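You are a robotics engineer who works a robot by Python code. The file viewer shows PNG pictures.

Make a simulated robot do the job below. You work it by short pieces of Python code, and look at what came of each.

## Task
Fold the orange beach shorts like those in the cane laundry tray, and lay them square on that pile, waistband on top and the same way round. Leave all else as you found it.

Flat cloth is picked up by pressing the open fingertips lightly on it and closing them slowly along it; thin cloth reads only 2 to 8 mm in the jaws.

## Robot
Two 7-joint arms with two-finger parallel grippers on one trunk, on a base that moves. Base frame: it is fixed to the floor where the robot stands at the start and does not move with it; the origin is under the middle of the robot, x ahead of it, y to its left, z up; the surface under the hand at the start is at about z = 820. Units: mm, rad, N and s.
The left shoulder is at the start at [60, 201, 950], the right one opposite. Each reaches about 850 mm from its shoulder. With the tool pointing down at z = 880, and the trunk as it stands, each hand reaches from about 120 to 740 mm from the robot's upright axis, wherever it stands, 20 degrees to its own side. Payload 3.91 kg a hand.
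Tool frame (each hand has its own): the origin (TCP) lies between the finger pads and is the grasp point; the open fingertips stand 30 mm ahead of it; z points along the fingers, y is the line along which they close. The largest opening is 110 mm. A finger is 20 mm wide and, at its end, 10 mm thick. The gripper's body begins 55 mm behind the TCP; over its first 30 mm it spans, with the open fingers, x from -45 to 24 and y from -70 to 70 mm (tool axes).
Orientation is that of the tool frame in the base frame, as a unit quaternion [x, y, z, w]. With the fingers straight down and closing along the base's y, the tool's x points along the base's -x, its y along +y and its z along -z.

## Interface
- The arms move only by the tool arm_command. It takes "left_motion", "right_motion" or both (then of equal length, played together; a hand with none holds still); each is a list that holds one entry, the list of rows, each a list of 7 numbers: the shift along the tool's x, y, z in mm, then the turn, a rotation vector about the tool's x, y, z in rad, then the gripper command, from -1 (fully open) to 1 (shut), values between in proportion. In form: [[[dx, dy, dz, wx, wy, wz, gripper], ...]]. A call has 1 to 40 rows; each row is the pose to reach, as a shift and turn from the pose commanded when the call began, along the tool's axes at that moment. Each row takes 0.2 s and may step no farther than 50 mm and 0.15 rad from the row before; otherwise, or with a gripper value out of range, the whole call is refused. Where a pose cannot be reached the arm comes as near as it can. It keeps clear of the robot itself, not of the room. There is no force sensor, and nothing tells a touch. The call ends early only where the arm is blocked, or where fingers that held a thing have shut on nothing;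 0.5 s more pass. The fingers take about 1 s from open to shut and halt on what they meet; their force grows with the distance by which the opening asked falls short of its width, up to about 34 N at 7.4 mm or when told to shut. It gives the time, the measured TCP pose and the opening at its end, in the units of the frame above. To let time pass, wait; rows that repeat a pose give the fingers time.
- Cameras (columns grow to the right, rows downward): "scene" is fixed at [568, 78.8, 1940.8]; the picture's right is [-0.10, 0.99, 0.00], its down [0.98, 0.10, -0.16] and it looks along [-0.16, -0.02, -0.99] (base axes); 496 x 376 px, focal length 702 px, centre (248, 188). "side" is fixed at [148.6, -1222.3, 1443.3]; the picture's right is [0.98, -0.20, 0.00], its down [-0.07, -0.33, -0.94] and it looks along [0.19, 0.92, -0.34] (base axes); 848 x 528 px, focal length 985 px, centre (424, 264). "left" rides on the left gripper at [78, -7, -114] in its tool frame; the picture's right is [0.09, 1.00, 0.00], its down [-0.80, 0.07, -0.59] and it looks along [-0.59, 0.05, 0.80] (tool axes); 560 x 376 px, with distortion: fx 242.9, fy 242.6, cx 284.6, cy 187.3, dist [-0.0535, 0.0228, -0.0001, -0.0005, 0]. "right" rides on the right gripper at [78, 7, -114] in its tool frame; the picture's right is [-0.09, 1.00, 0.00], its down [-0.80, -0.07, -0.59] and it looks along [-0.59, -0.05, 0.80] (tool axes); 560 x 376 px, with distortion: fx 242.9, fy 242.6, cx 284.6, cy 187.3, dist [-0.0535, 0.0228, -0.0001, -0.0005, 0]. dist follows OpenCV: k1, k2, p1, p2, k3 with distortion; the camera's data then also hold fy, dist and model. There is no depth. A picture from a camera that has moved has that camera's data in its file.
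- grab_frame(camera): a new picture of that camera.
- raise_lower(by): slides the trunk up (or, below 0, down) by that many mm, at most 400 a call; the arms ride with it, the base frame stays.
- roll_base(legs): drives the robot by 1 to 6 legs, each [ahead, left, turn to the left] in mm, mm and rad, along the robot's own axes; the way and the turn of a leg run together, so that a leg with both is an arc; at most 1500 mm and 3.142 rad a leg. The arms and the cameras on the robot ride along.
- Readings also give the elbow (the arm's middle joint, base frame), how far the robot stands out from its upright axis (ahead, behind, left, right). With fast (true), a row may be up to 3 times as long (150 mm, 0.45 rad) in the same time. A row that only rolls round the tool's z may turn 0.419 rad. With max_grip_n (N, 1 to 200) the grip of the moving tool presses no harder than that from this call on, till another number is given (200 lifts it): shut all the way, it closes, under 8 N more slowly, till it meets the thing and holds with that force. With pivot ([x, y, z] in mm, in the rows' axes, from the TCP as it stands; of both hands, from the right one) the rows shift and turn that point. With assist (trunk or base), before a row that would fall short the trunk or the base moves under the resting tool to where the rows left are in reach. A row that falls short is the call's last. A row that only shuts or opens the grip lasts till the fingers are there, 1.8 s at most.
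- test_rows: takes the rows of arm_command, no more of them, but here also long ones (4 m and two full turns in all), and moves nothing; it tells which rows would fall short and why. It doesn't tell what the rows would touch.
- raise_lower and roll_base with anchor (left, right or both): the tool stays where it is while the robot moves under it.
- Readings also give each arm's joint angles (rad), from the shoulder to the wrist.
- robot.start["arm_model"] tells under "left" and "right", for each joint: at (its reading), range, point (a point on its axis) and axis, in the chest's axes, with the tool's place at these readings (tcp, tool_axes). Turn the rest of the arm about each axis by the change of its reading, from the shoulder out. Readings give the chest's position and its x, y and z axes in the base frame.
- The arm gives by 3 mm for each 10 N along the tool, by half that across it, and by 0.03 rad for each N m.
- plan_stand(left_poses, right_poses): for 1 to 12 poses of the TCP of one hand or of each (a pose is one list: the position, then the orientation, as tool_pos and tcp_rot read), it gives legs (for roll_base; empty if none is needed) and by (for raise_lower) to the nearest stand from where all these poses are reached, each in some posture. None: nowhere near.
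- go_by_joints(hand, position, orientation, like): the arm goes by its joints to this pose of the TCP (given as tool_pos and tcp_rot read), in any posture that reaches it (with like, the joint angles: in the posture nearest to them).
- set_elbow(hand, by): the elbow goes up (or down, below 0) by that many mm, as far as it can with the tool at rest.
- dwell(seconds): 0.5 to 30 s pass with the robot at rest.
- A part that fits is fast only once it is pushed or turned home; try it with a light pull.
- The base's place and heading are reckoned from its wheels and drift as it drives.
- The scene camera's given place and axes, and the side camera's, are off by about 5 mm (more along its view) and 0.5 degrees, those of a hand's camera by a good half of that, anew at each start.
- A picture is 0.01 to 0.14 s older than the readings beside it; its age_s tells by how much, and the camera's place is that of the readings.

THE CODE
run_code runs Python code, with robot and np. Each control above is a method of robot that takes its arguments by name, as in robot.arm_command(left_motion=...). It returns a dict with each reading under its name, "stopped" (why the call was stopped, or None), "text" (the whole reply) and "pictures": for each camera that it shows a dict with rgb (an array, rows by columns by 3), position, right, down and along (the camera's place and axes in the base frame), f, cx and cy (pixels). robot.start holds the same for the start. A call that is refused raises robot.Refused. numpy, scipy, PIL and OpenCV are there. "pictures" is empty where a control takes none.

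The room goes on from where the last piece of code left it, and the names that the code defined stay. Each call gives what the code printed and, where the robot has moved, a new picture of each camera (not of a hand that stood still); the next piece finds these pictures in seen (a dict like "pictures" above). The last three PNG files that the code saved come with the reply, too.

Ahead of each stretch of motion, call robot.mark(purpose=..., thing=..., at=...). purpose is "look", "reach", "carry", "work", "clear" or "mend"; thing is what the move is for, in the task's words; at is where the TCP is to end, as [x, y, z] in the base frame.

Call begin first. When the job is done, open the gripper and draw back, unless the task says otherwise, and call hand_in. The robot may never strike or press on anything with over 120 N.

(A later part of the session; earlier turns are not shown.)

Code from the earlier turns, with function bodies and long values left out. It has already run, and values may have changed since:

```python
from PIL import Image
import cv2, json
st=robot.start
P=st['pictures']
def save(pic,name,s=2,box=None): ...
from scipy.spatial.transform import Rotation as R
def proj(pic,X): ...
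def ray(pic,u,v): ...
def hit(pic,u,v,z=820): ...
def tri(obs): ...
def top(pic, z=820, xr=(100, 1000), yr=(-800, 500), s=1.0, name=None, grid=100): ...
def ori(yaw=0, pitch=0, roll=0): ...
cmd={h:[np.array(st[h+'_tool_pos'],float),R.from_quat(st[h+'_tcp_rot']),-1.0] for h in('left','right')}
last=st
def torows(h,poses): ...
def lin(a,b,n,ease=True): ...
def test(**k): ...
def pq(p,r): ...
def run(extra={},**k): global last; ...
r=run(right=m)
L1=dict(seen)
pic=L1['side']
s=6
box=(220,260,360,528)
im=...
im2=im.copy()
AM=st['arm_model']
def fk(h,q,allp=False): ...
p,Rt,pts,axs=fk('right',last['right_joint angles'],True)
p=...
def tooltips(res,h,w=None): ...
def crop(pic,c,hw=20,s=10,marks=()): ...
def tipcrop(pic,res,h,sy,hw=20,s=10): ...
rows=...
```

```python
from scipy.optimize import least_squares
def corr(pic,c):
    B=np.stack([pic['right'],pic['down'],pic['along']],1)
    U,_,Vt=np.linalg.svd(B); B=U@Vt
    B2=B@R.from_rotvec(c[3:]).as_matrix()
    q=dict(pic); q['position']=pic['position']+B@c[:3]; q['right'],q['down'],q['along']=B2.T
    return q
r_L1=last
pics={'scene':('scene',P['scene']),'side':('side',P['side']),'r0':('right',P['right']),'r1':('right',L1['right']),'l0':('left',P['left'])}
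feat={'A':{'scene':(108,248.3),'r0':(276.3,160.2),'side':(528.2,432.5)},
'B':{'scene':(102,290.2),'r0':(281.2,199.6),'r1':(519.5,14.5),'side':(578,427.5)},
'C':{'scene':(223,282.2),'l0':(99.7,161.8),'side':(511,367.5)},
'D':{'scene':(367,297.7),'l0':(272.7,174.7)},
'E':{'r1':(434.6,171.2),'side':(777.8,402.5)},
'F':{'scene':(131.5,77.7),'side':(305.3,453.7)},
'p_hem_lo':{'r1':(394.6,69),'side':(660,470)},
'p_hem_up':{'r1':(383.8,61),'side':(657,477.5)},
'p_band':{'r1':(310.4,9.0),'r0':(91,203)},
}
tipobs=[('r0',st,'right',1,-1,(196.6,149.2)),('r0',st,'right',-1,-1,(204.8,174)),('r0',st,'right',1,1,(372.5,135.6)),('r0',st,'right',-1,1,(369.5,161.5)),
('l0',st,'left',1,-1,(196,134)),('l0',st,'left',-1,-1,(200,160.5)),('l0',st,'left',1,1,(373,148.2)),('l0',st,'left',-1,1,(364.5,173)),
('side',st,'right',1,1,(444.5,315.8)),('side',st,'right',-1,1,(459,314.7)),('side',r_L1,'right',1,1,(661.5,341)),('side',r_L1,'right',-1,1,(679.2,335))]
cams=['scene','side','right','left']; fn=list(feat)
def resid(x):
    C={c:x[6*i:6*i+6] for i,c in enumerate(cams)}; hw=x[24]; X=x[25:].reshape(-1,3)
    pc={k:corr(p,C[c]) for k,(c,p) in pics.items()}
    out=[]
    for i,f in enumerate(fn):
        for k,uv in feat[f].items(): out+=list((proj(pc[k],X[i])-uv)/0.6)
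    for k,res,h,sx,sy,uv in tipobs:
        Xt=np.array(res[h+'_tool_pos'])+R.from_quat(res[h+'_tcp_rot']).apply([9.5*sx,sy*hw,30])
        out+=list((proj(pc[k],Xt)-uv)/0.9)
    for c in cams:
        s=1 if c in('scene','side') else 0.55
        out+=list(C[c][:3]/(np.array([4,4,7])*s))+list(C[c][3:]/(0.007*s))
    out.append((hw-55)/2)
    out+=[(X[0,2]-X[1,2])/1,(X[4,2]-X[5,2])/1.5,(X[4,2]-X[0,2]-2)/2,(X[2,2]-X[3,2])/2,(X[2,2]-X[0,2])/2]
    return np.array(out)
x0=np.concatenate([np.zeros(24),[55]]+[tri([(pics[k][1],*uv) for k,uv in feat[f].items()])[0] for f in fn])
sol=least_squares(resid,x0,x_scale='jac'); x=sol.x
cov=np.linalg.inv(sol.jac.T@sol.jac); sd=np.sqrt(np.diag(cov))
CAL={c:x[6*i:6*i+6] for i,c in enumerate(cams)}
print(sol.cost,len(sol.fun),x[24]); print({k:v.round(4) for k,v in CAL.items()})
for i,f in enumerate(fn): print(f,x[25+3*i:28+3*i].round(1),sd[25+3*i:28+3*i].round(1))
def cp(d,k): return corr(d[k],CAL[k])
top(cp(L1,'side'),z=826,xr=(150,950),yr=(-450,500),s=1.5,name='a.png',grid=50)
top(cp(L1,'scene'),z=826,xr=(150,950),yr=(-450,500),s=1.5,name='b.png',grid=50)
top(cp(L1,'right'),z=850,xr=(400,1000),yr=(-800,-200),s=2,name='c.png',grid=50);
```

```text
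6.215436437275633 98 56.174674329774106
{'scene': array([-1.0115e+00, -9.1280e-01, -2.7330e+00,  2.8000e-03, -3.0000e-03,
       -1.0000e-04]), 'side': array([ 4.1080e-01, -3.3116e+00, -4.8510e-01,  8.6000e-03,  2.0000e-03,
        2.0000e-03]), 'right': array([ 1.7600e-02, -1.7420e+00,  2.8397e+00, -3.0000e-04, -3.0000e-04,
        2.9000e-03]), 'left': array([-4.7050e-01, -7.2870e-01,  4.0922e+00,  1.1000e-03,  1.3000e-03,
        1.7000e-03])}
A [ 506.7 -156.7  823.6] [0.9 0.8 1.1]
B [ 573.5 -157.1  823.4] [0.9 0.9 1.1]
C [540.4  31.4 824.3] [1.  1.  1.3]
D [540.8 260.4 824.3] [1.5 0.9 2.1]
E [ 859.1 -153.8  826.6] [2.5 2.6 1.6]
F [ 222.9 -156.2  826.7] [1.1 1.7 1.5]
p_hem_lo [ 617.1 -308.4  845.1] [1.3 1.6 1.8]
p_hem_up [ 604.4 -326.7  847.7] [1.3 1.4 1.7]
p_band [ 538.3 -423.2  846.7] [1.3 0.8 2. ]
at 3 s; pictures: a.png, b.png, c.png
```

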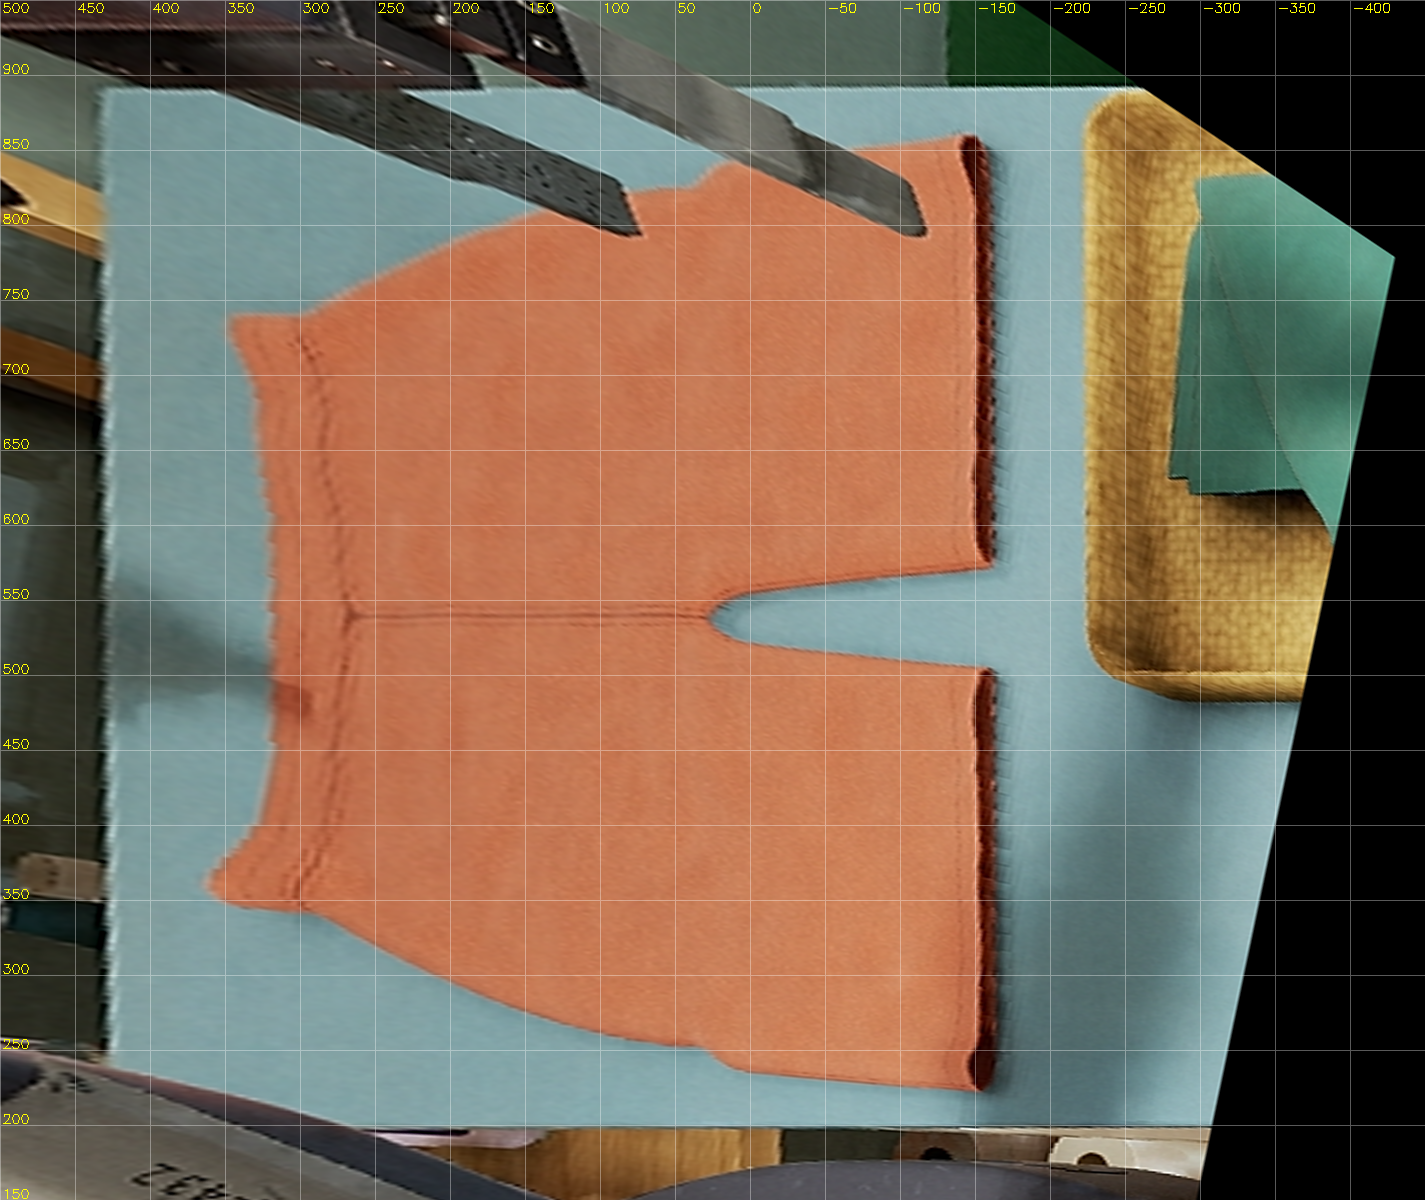

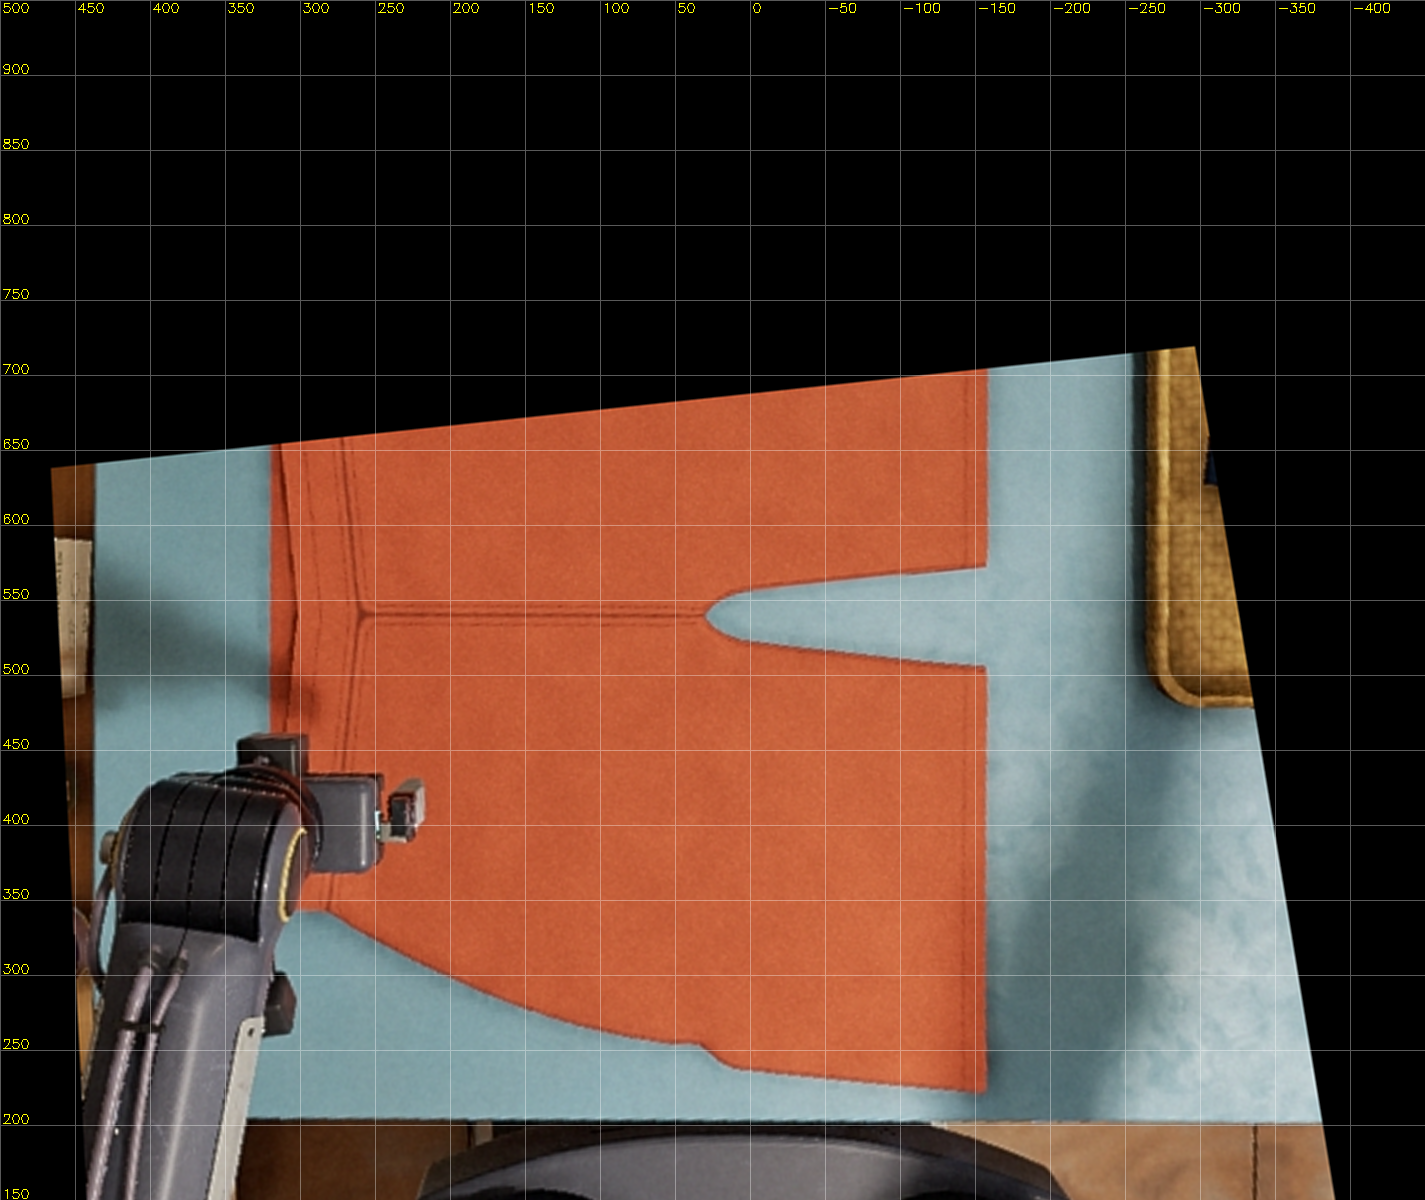

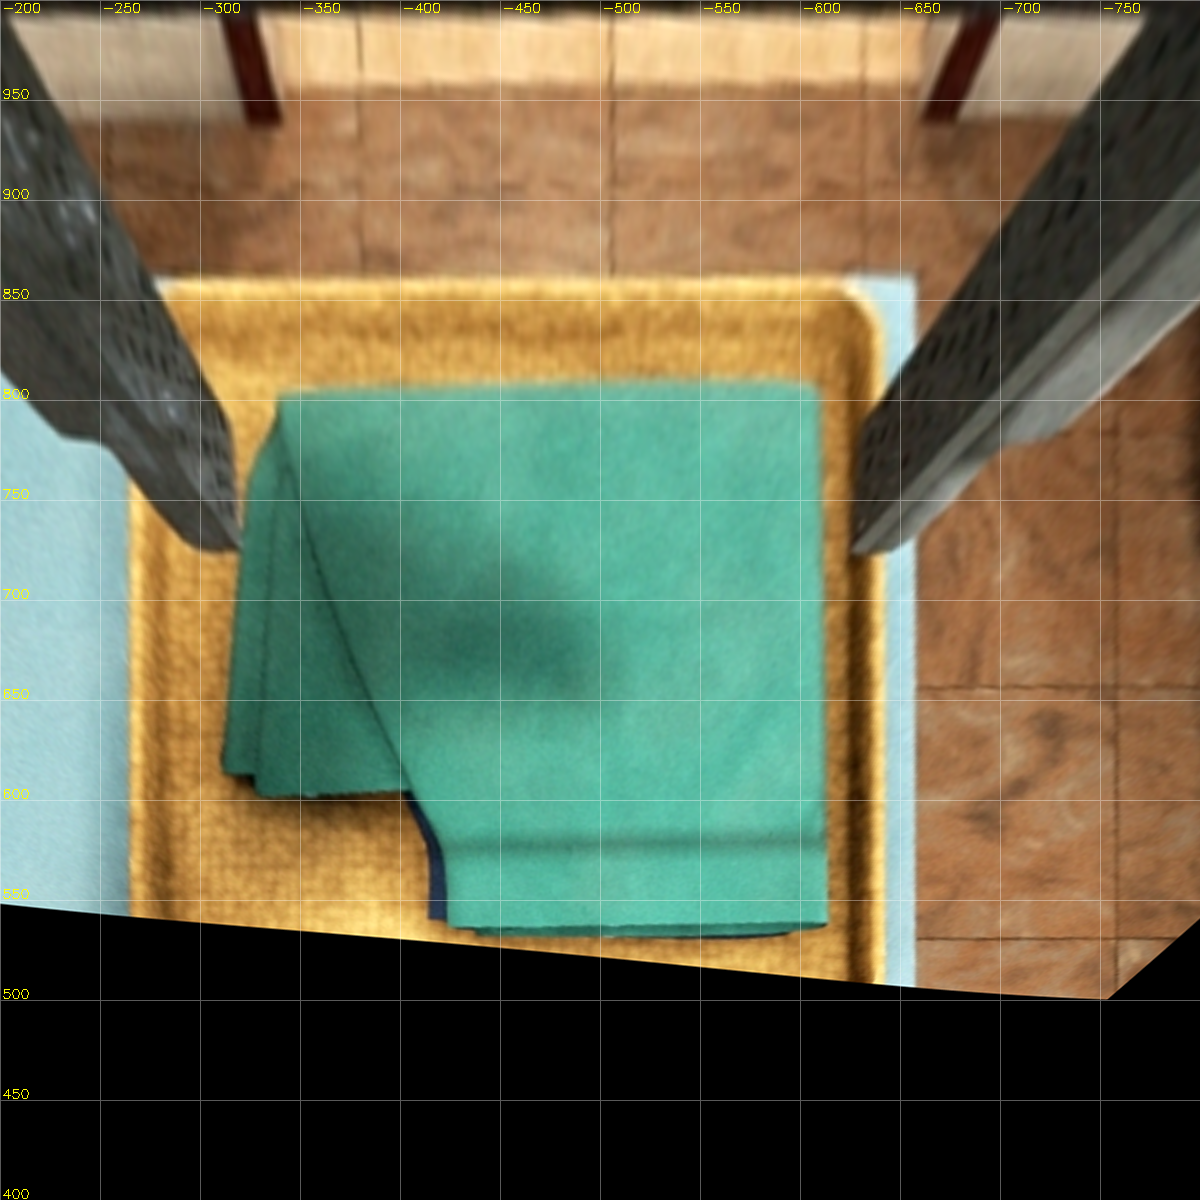

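```python
from scipy.interpolate import CubicSpline, PchipInterpolator
def G(w): return float(np.clip(1-2*w/110,-1,1))
def T(tip,o,w): # pose from the fingertip centre
    return [np.array(tip,float)-30*o.apply([0,0,1]),o,G(w)]
def tipof(pose): return pose[0]+30*pose[1].apply([0,0,1])
def path(keys,n,ts=None,ease=0.6):
    """smooth path through poses keys (first = present pose), n rows"""
    Pk=np.array([k[0] for k in keys]); r0=keys[0][1]
    V=np.array([(k[1]*r0.inv()).as_rotvec() for k in keys]); g=np.array([k[2] for k in keys])
    if ts is None:
        d=np.maximum(np.linalg.norm(np.diff(Pk,axis=0),axis=1),300*np.linalg.norm(np.diff(V,axis=0),axis=1))+1e-6
        ts=np.r_[0,np.cumsum(d)]
    ts=np.array(ts,float)/ts[-1]
    f=PchipInterpolator(ts,np.c_[Pk,V,g])
    t=np.arange(1,n+1)/n; t=(1-ease)*t+ease*(t*t*(3-2*t))
    return [[v[:3],R.from_rotvec(v[3:6])*r0,float(np.clip(v[6],-1,1))] for v in f(t)]
def steps(h,m):
    a=[cmd[h]]+m
    return round(max(np.linalg.norm(b[0]-c[0]) for b,c in zip(a,a[1:])),1), round(max((b[1].inv()*c[1]).magnitude() for b,c in zip(a,a[1:])),3)
XC=540.5
oR=ori(0,40); oL=ori(0,13)
gR=np.array([848,-118,826.4]); gL=np.array([727,283,822.2])   # tip centres with the low edge at table height
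def arc(x0,x1,y,z0,z1,H,p0,p1,n):
    out=[]
    for i in range(1,n+1):
        t=i/n; t=0.6*t+0.4*t*t*(3-2*t); th=np.pi*t
        c,s=np.cos(th),np.sin(th); e=1.45
        k=(abs(c)**e+abs(s)**e)**(-1/e)
        x=XC+k*c*((x0-XC) if c>0 else (XC-x1)); z=(z0 if c>0 else z1)+k*s*(H-((z0 if c>0 else z1)-820))
        out.append(T([x,y,z],ori(0,p0+(p1-p0)*t),0))
    return out
for pe in (0,10,20):
    mr=[T(gR+[-30,0,50],oR,50),T(gR,oR,50)]+arc(848,254,-95,826,850,285,40,pe,16)
    ml=[T(gL+[-30,0,50],oL,50),T(gL,oL,50)]+arc(727,370,260,822,850,178,13,30,16)
    print(pe,test(right=mr,left=ml))
```

```text
0 every row is in reach
10 every row is in reach
20 every row is in reach
at 3 s; pictures: scene, side
```

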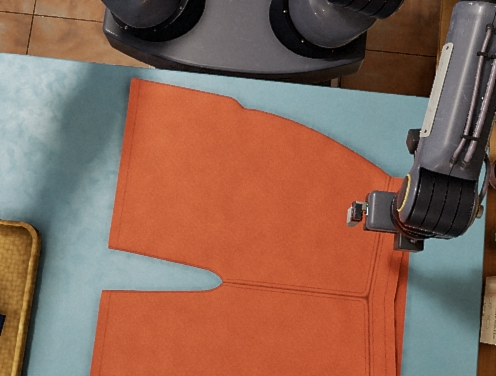

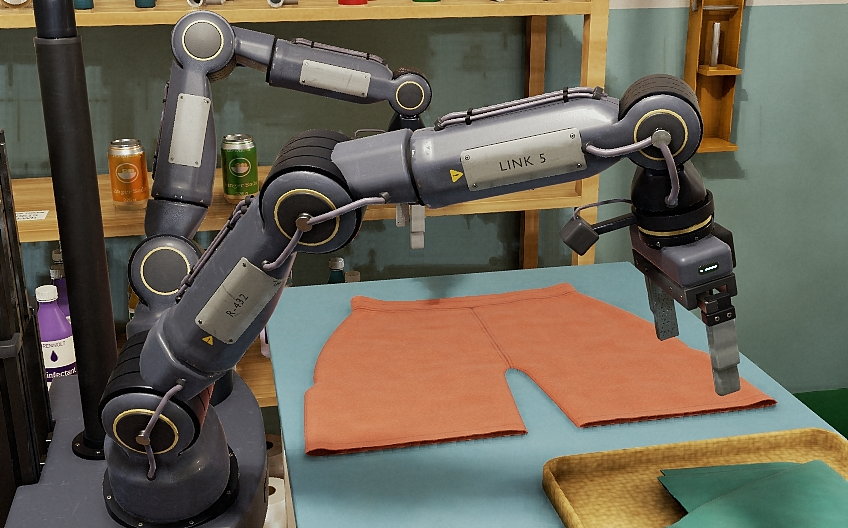

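```python
oR=ori(0,43); oL=ori(0,14)
gR=np.array([848,-118,826.8]); gL=np.array([727,283,822.4])
robot.mark(purpose='reach',thing='orange beach shorts, far hem corner and far waist corner',at=list(map(float,T(gR,oR,50)[0])))
mr=path([cmd['right'],T([790,-190,940],ori(0,38),60),T(gR+[0,0,22],oR,50)],16)
ml=path([cmd['left'],T([680,281,905],ori(0,11),60),T(gL+[0,0,27],oL,50)],16)
print(steps('right',mr),steps('left',ml),test(right=mr,left=ml))
r=run(right=mr,left=ml)
```

```text
(np.float64(39.5), 0.045) (np.float64(25.0), 0.02) every row is in reach
right pos [827.1, -118.4, 871.6] err [-0.4 -0.4  0.9] rot err [ 0.001 -0.001 -0.002] w 48.9 elbow [378.0, -171.0, 1060.0] q [-0.204, 1.295, -0.19, 0.449, -0.34, 0.719, 0.26]
left pos [718.9, 282.9, 879.5] err [-0.8 -0.1  1. ] rot err [ 0. -0.  0.] w 51.0 elbow [354.0, 271.0, 1101.0] q [0.047, 1.059, -0.014, 0.559, -0.33, 1.258, -0.038]
t 7.9 stopped None chest [3.2, 0.4, 950.2]
at 8 s; pictures: scene, right, left, side
```

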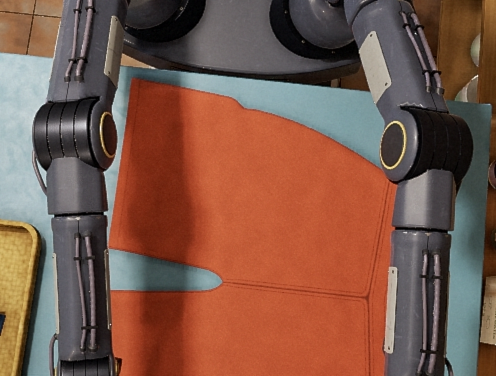

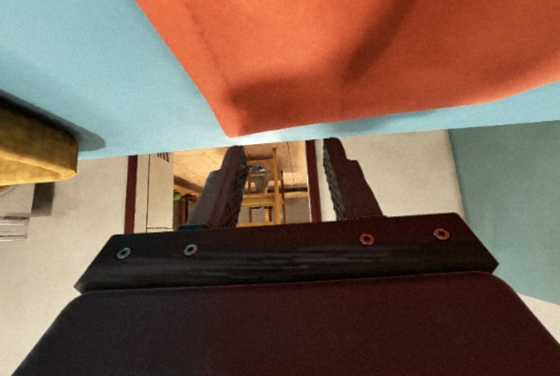

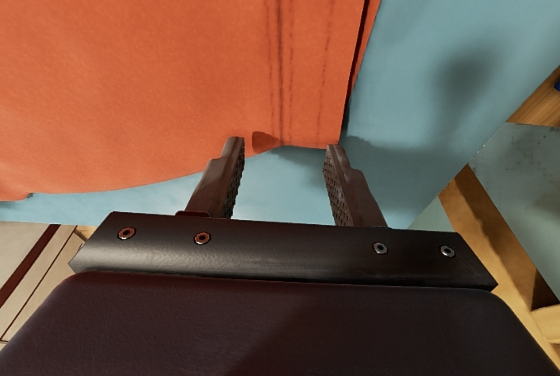

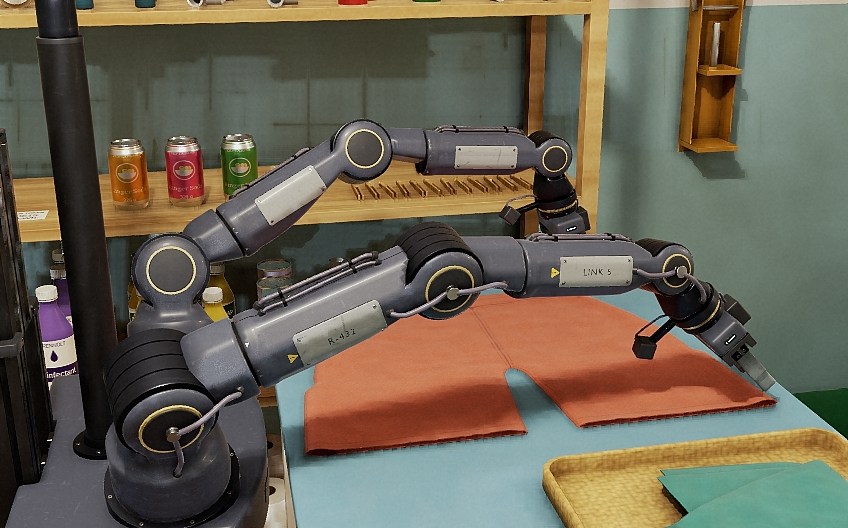

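```python
H1=dict(seen)
print(tri([(cp(H1,'right'),231,137),(cp(L1,'right'),434.6,171.2),(cp(L1,'side'),777.8,402.5)]))
print(hit(cp(H1,'right'),231,137,826.5))
for z in (826,832,838): print(z,hit(cp(H1,'left'),340,146,z),hit(cp(H1,'left'),280,146,z))
print(tri([(cp(H1,'left'),340,146),(cp(L1,'side'),570,283.5)]))
save(H1['left'],'a.png',5,(170,40,420,230)); save(H1['right'],'b.png',5,(170,40,420,230))
```

```text
(array([ 857.04167714, -156.20866222,  828.69885559]), [array([-0.1, -0.8]), array([-0.1,  0.3]), array([-0.2, -0.2])])
[ 863.55252328 -157.92944091  826.5       ]
826 [735.74608022 325.18292133 826.        ] [740.59123032 279.95151538 826.        ]
832 [730.77589936 323.10054432 832.        ] [735.41595706 279.7837575  832.        ]
838 [725.8057185 321.0181673 838.       ] [730.24068381 279.61599962 838.        ]
(array([733.83010455, 323.68032091, 831.26929812]), [array([-0.4,  2.6]), array([-0.8,  0.7])])
at 8 s; pictures: a.png, b.png
```

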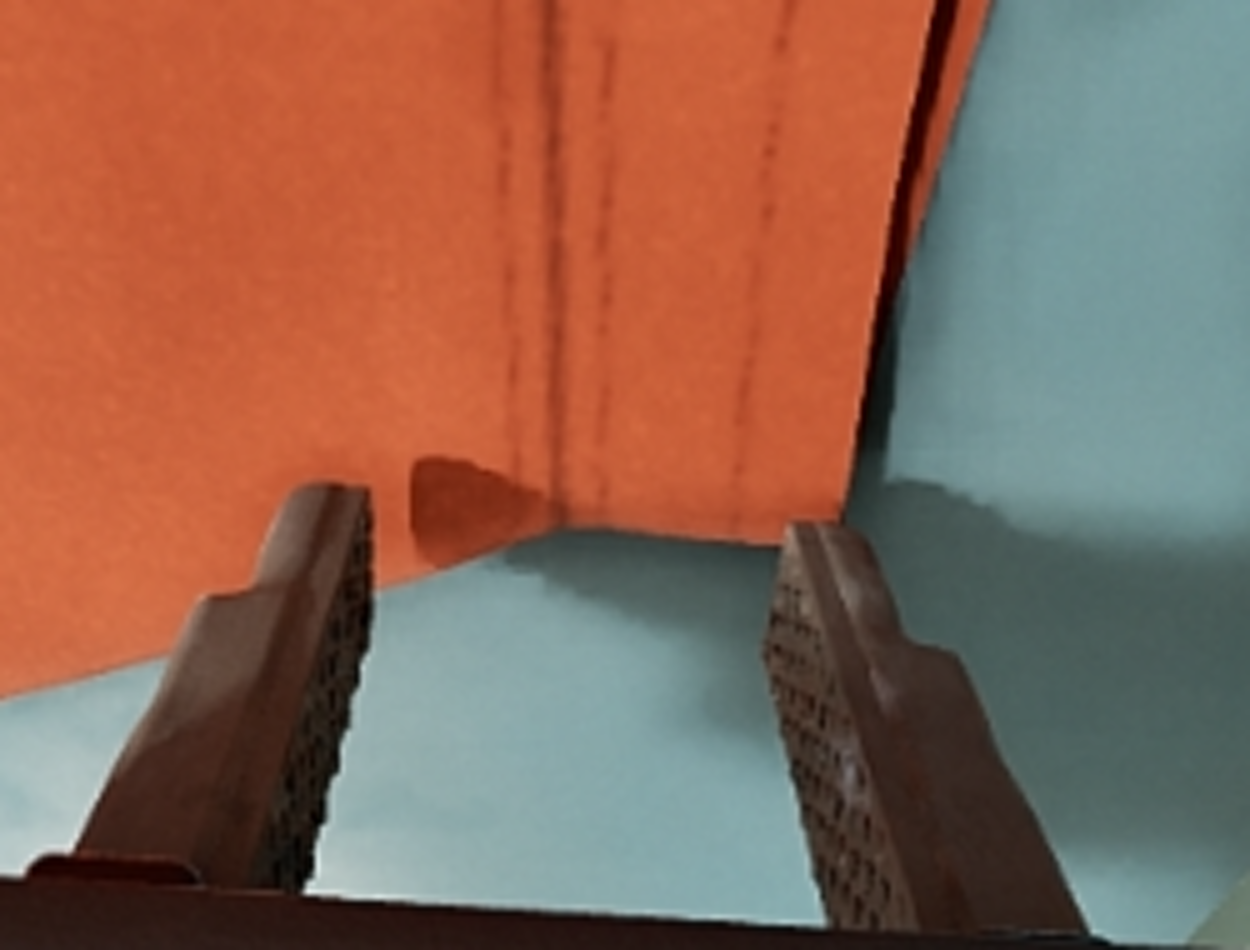

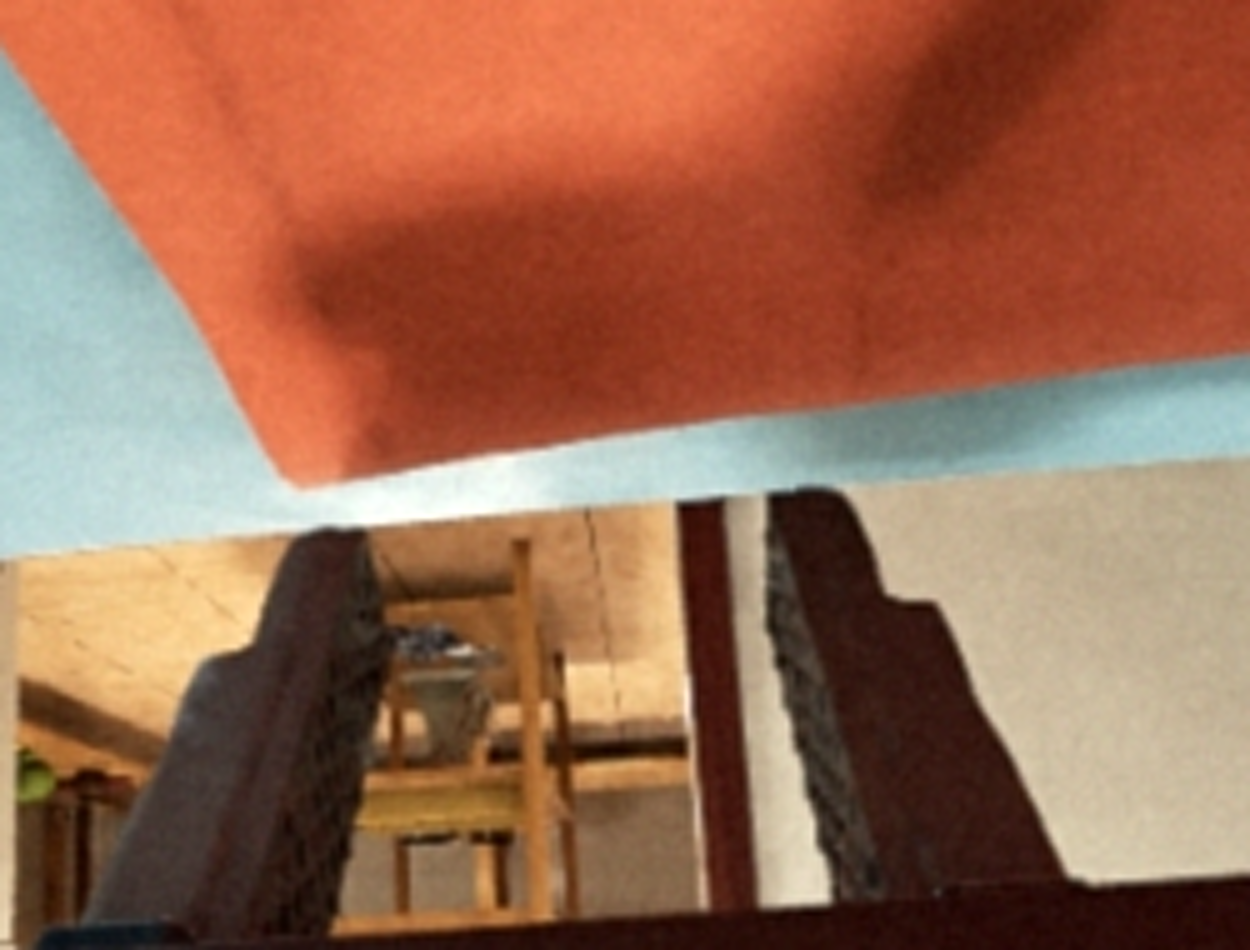

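```python
gR=np.array([847,-118,825.8]); gL=np.array([725,283,821.4])
mr=path([cmd['right'],T(gR,oR,50)],5); ml=path([cmd['left'],T(gL,oL,50)],5)
r=run(right=mr,left=ml)
def lowz(r,h):
    p=np.array(r[h+'_tool_pos']); o=R.from_quat(r[h+'_tcp_rot']); w=r[h+'_width']
    return [round(min((p+o.apply([sx*10,sy*(w/2+k*10),30]))[2] for sx in(1,-1) for k in(0,1)),1) for sy in(-1,1)]
print(lowz(r,'right'),lowz(r,'left'))
```

```text
right pos [825.5, -118.6, 852.2] err [-1.  -0.6  4.5] rot err [-0.001 -0.006 -0.003] w 48.9 elbow [379.0, -171.0, 1056.0] q [-0.201, 1.304, -0.204, 0.496, -0.347, 0.656, 0.283]
left pos [717.0, 282.2, 854.9] err [-0.7 -0.8  4.4] rot err [ 0.006 -0.     0.001] w 49.9 elbow [356.0, 273.0, 1098.0] q [0.058, 1.068, -0.021, 0.621, -0.333, 1.189, -0.023]
t 9.8 stopped None chest [2.3, 0.2, 950.2]
[np.float64(823.5), np.float64(823.5)] [np.float64(823.2), np.float64(823.5)]
at 10 s; pictures: scene, right, left, side
```

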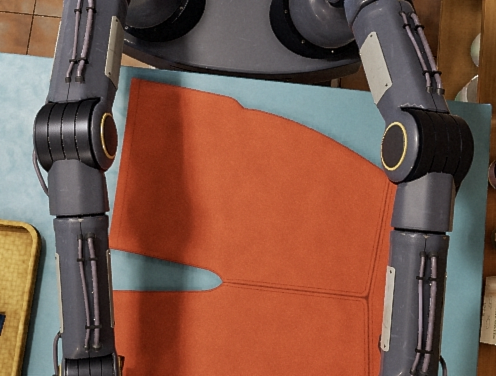

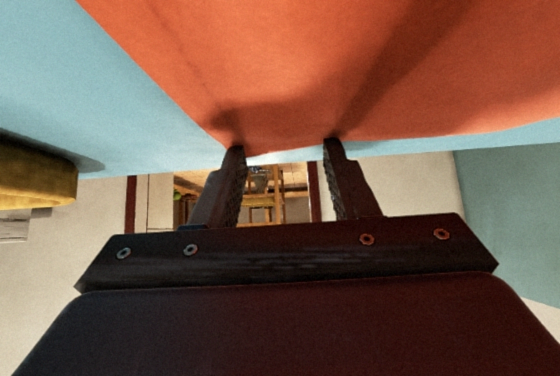

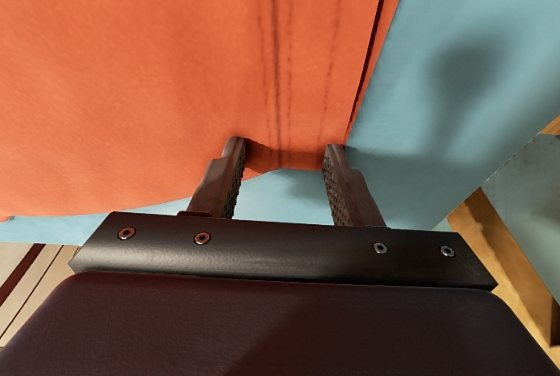

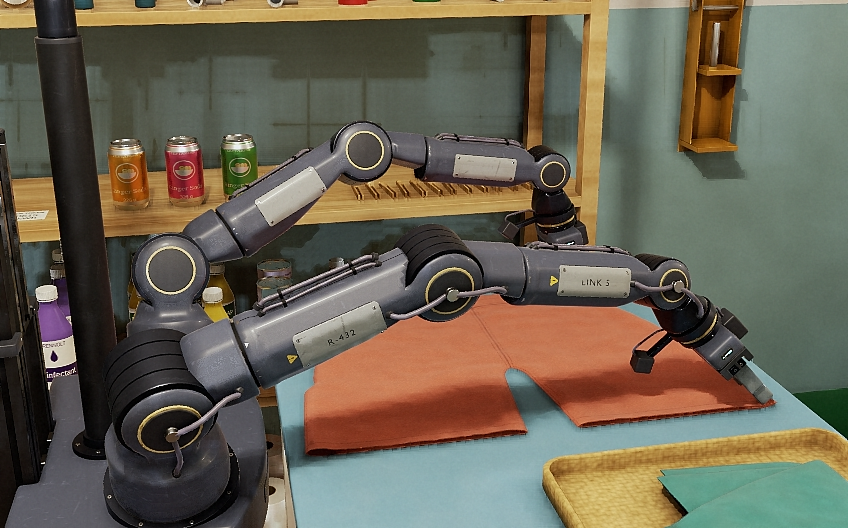

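```python
ws=[44,38,32,26,20,14,0,0,0]; sh=[0,3,6,9,12,15,18,22,22]
mr=[T(gR+[0,s,min(1,0.4*(i+1))],oR,w) for i,(w,s) in enumerate(zip(ws,sh))]
ml=[T(gL+[0,-s,min(1,0.4*(i+1))],oL,w) for i,(w,s) in enumerate(zip(ws,sh))]
r=run(right=mr,left=ml)
print(lowz(r,'right'),lowz(r,'left'))
```

```text
right pos [825.5, -97.5, 852.2] err [-1.  -1.5  3.5] rot err [-0.004 -0.009  0.   ] w 8.3 elbow [380.0, -158.0, 1051.0] q [-0.232, 1.332, -0.22, 0.464, -0.354, 0.675, 0.316]
left pos [716.5, 262.9, 855.2] err [-1.2  1.9  3.7] rot err [ 0.001 -0.004  0.004] w 10.1 elbow [355.0, 265.0, 1103.0] q [0.026, 1.061, -0.026, 0.653, -0.337, 1.171, 0.016]
t 12.2 stopped None chest [2.5, 0.4, 950.2]
[np.float64(823.6), np.float64(823.5)] [np.float64(823.6), np.float64(823.7)]
at 12 s; pictures: scene, right, left, side
```

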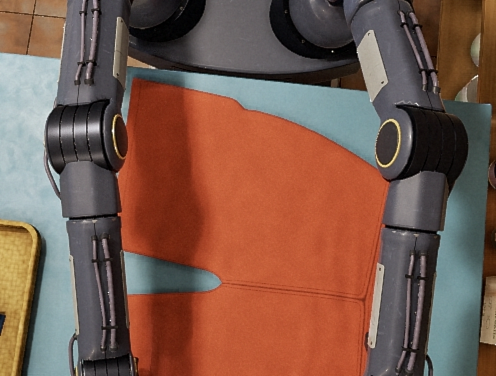

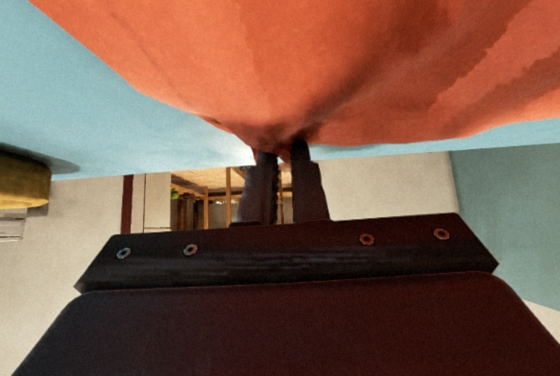

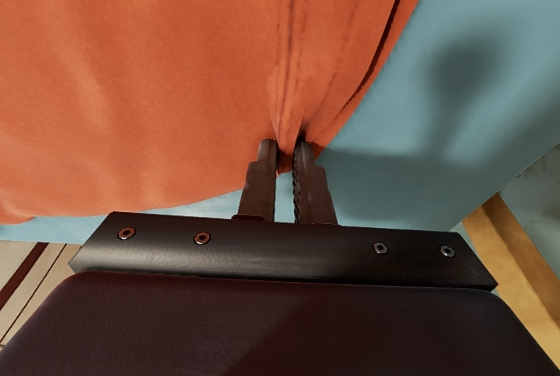

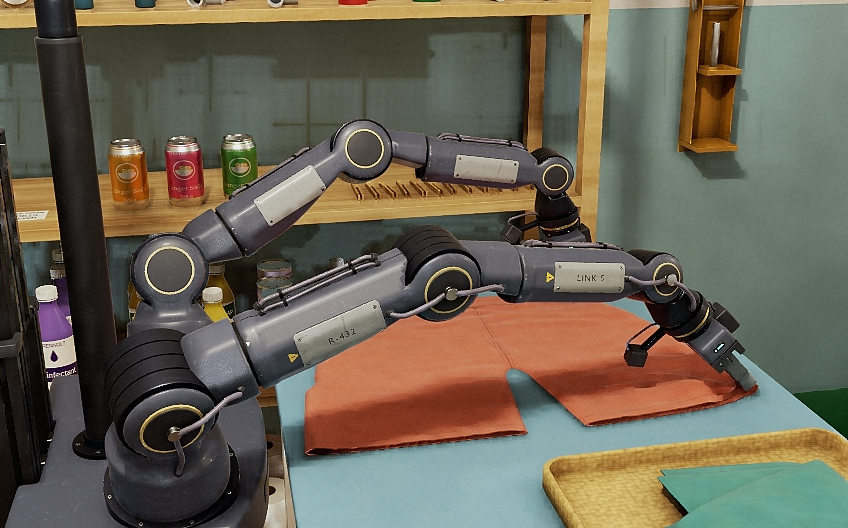

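```python
def arcpt(t,x0,x1,y0,y1,z0,z1,H,p0,p1,e=1.45):
    th=np.pi*t; c,s=np.cos(th),np.sin(th)
    k=(abs(c)**e+abs(s)**e)**(-1/e); zb=z0 if c>0 else z1
    x=XC+k*c*((x0-XC) if c>0 else (XC-x1)); z=zb+k*s*(H-zb)
    return T([x,y0+(y1-y0)*t,z],ori(0,p0+(p1-p0)*t),0)
fR=lambda t:arcpt(t,847,252,-96,-97,827,850,1103,43,18)
fL=lambda t:arcpt(t,725,368,261,262,823,848,990,14,32)
robot.mark(purpose='work',thing='orange beach shorts: fold far leg over near leg',at=list(map(float,fR(1)[0])))
u=np.arange(1,16)/15; u=0.5*u+0.5*u*u*(3-2*u); ts=0.48*u
mr=[fR(t) for t in ts]; ml=[fL(t) for t in ts]
print(steps('right',mr),steps('left',ml))
r=run(right=mr,left=ml)
```

```text
(np.float64(32.0), 0.017) (np.float64(19.5), 0.013)
right pos [542.5, -97.0, 1125.7] err [-1.6 -0.5  0.4] rot err [-0.004 -0.004 -0.001] w 4.4 elbow [154.0, -232.0, 1273.0] q [-0.716, 0.379, -0.272, 1.267, -0.466, 1.175, 0.49]
left pos [539.1, 261.0, 1016.0] err [-1.3 -0.5  0.4] rot err [0.004 0.001 0.001] w 10.1 elbow [154.0, 302.0, 1259.0] q [-0.124, 0.283, -0.052, 1.496, -0.407, 1.011, 0.162]
t 15.7 stopped None chest [1.8, 0.4, 950.2]
at 16 s; pictures: scene, right, left, side
```

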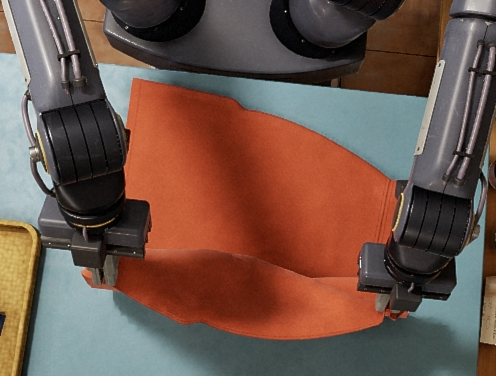

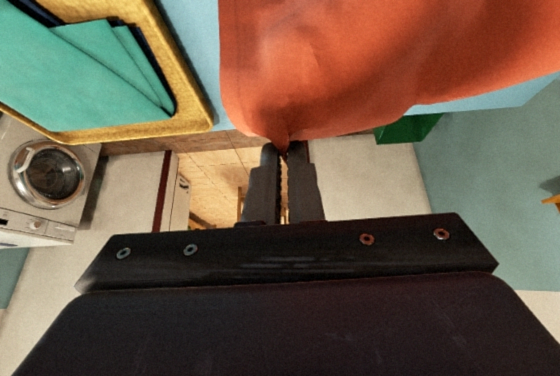

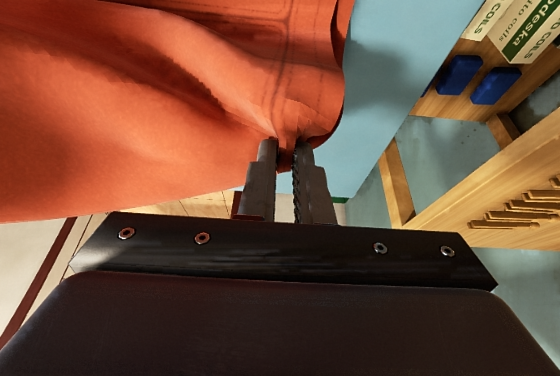

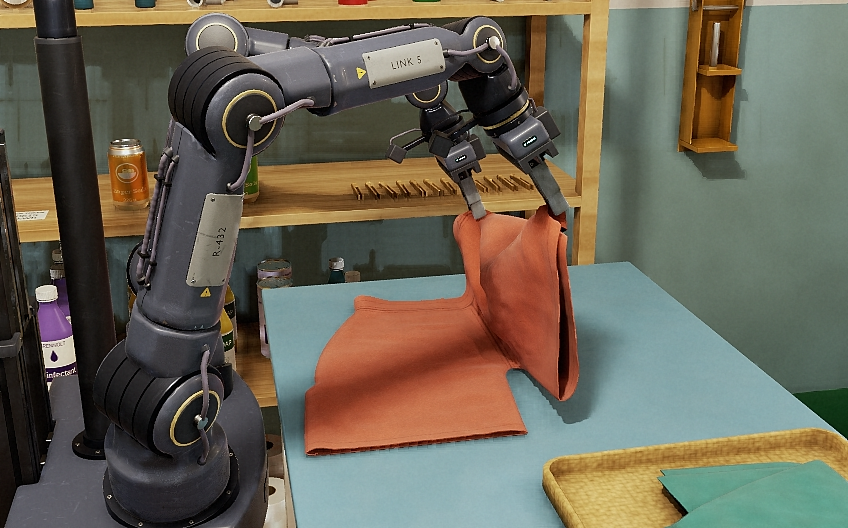

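```python
H2=dict(seen)
save(H2['side'],'a.png',6,(420,170,620,430)); save(H2['scene'],'b.png',4,(60,200,440,376)); save(H2['right'],'c.png',4,(160,0,560,200))
for h in('left','right'): print(h,tipof(cmd[h]))
print(tri([(cp(H2,'scene'),203,323),(cp(H2,'right'),413,107)]))
```

```text
left [551.96487388 261.48       987.94436311]
right [ 559.5459829   -96.48       1099.60265999]
(array([ 599.99071646,   20.23720991, 1035.01149404]), [array([-0.5,  0.3]), array([ 0.9, -0.4])])
at 16 s; pictures: a.png, b.png, c.png
```

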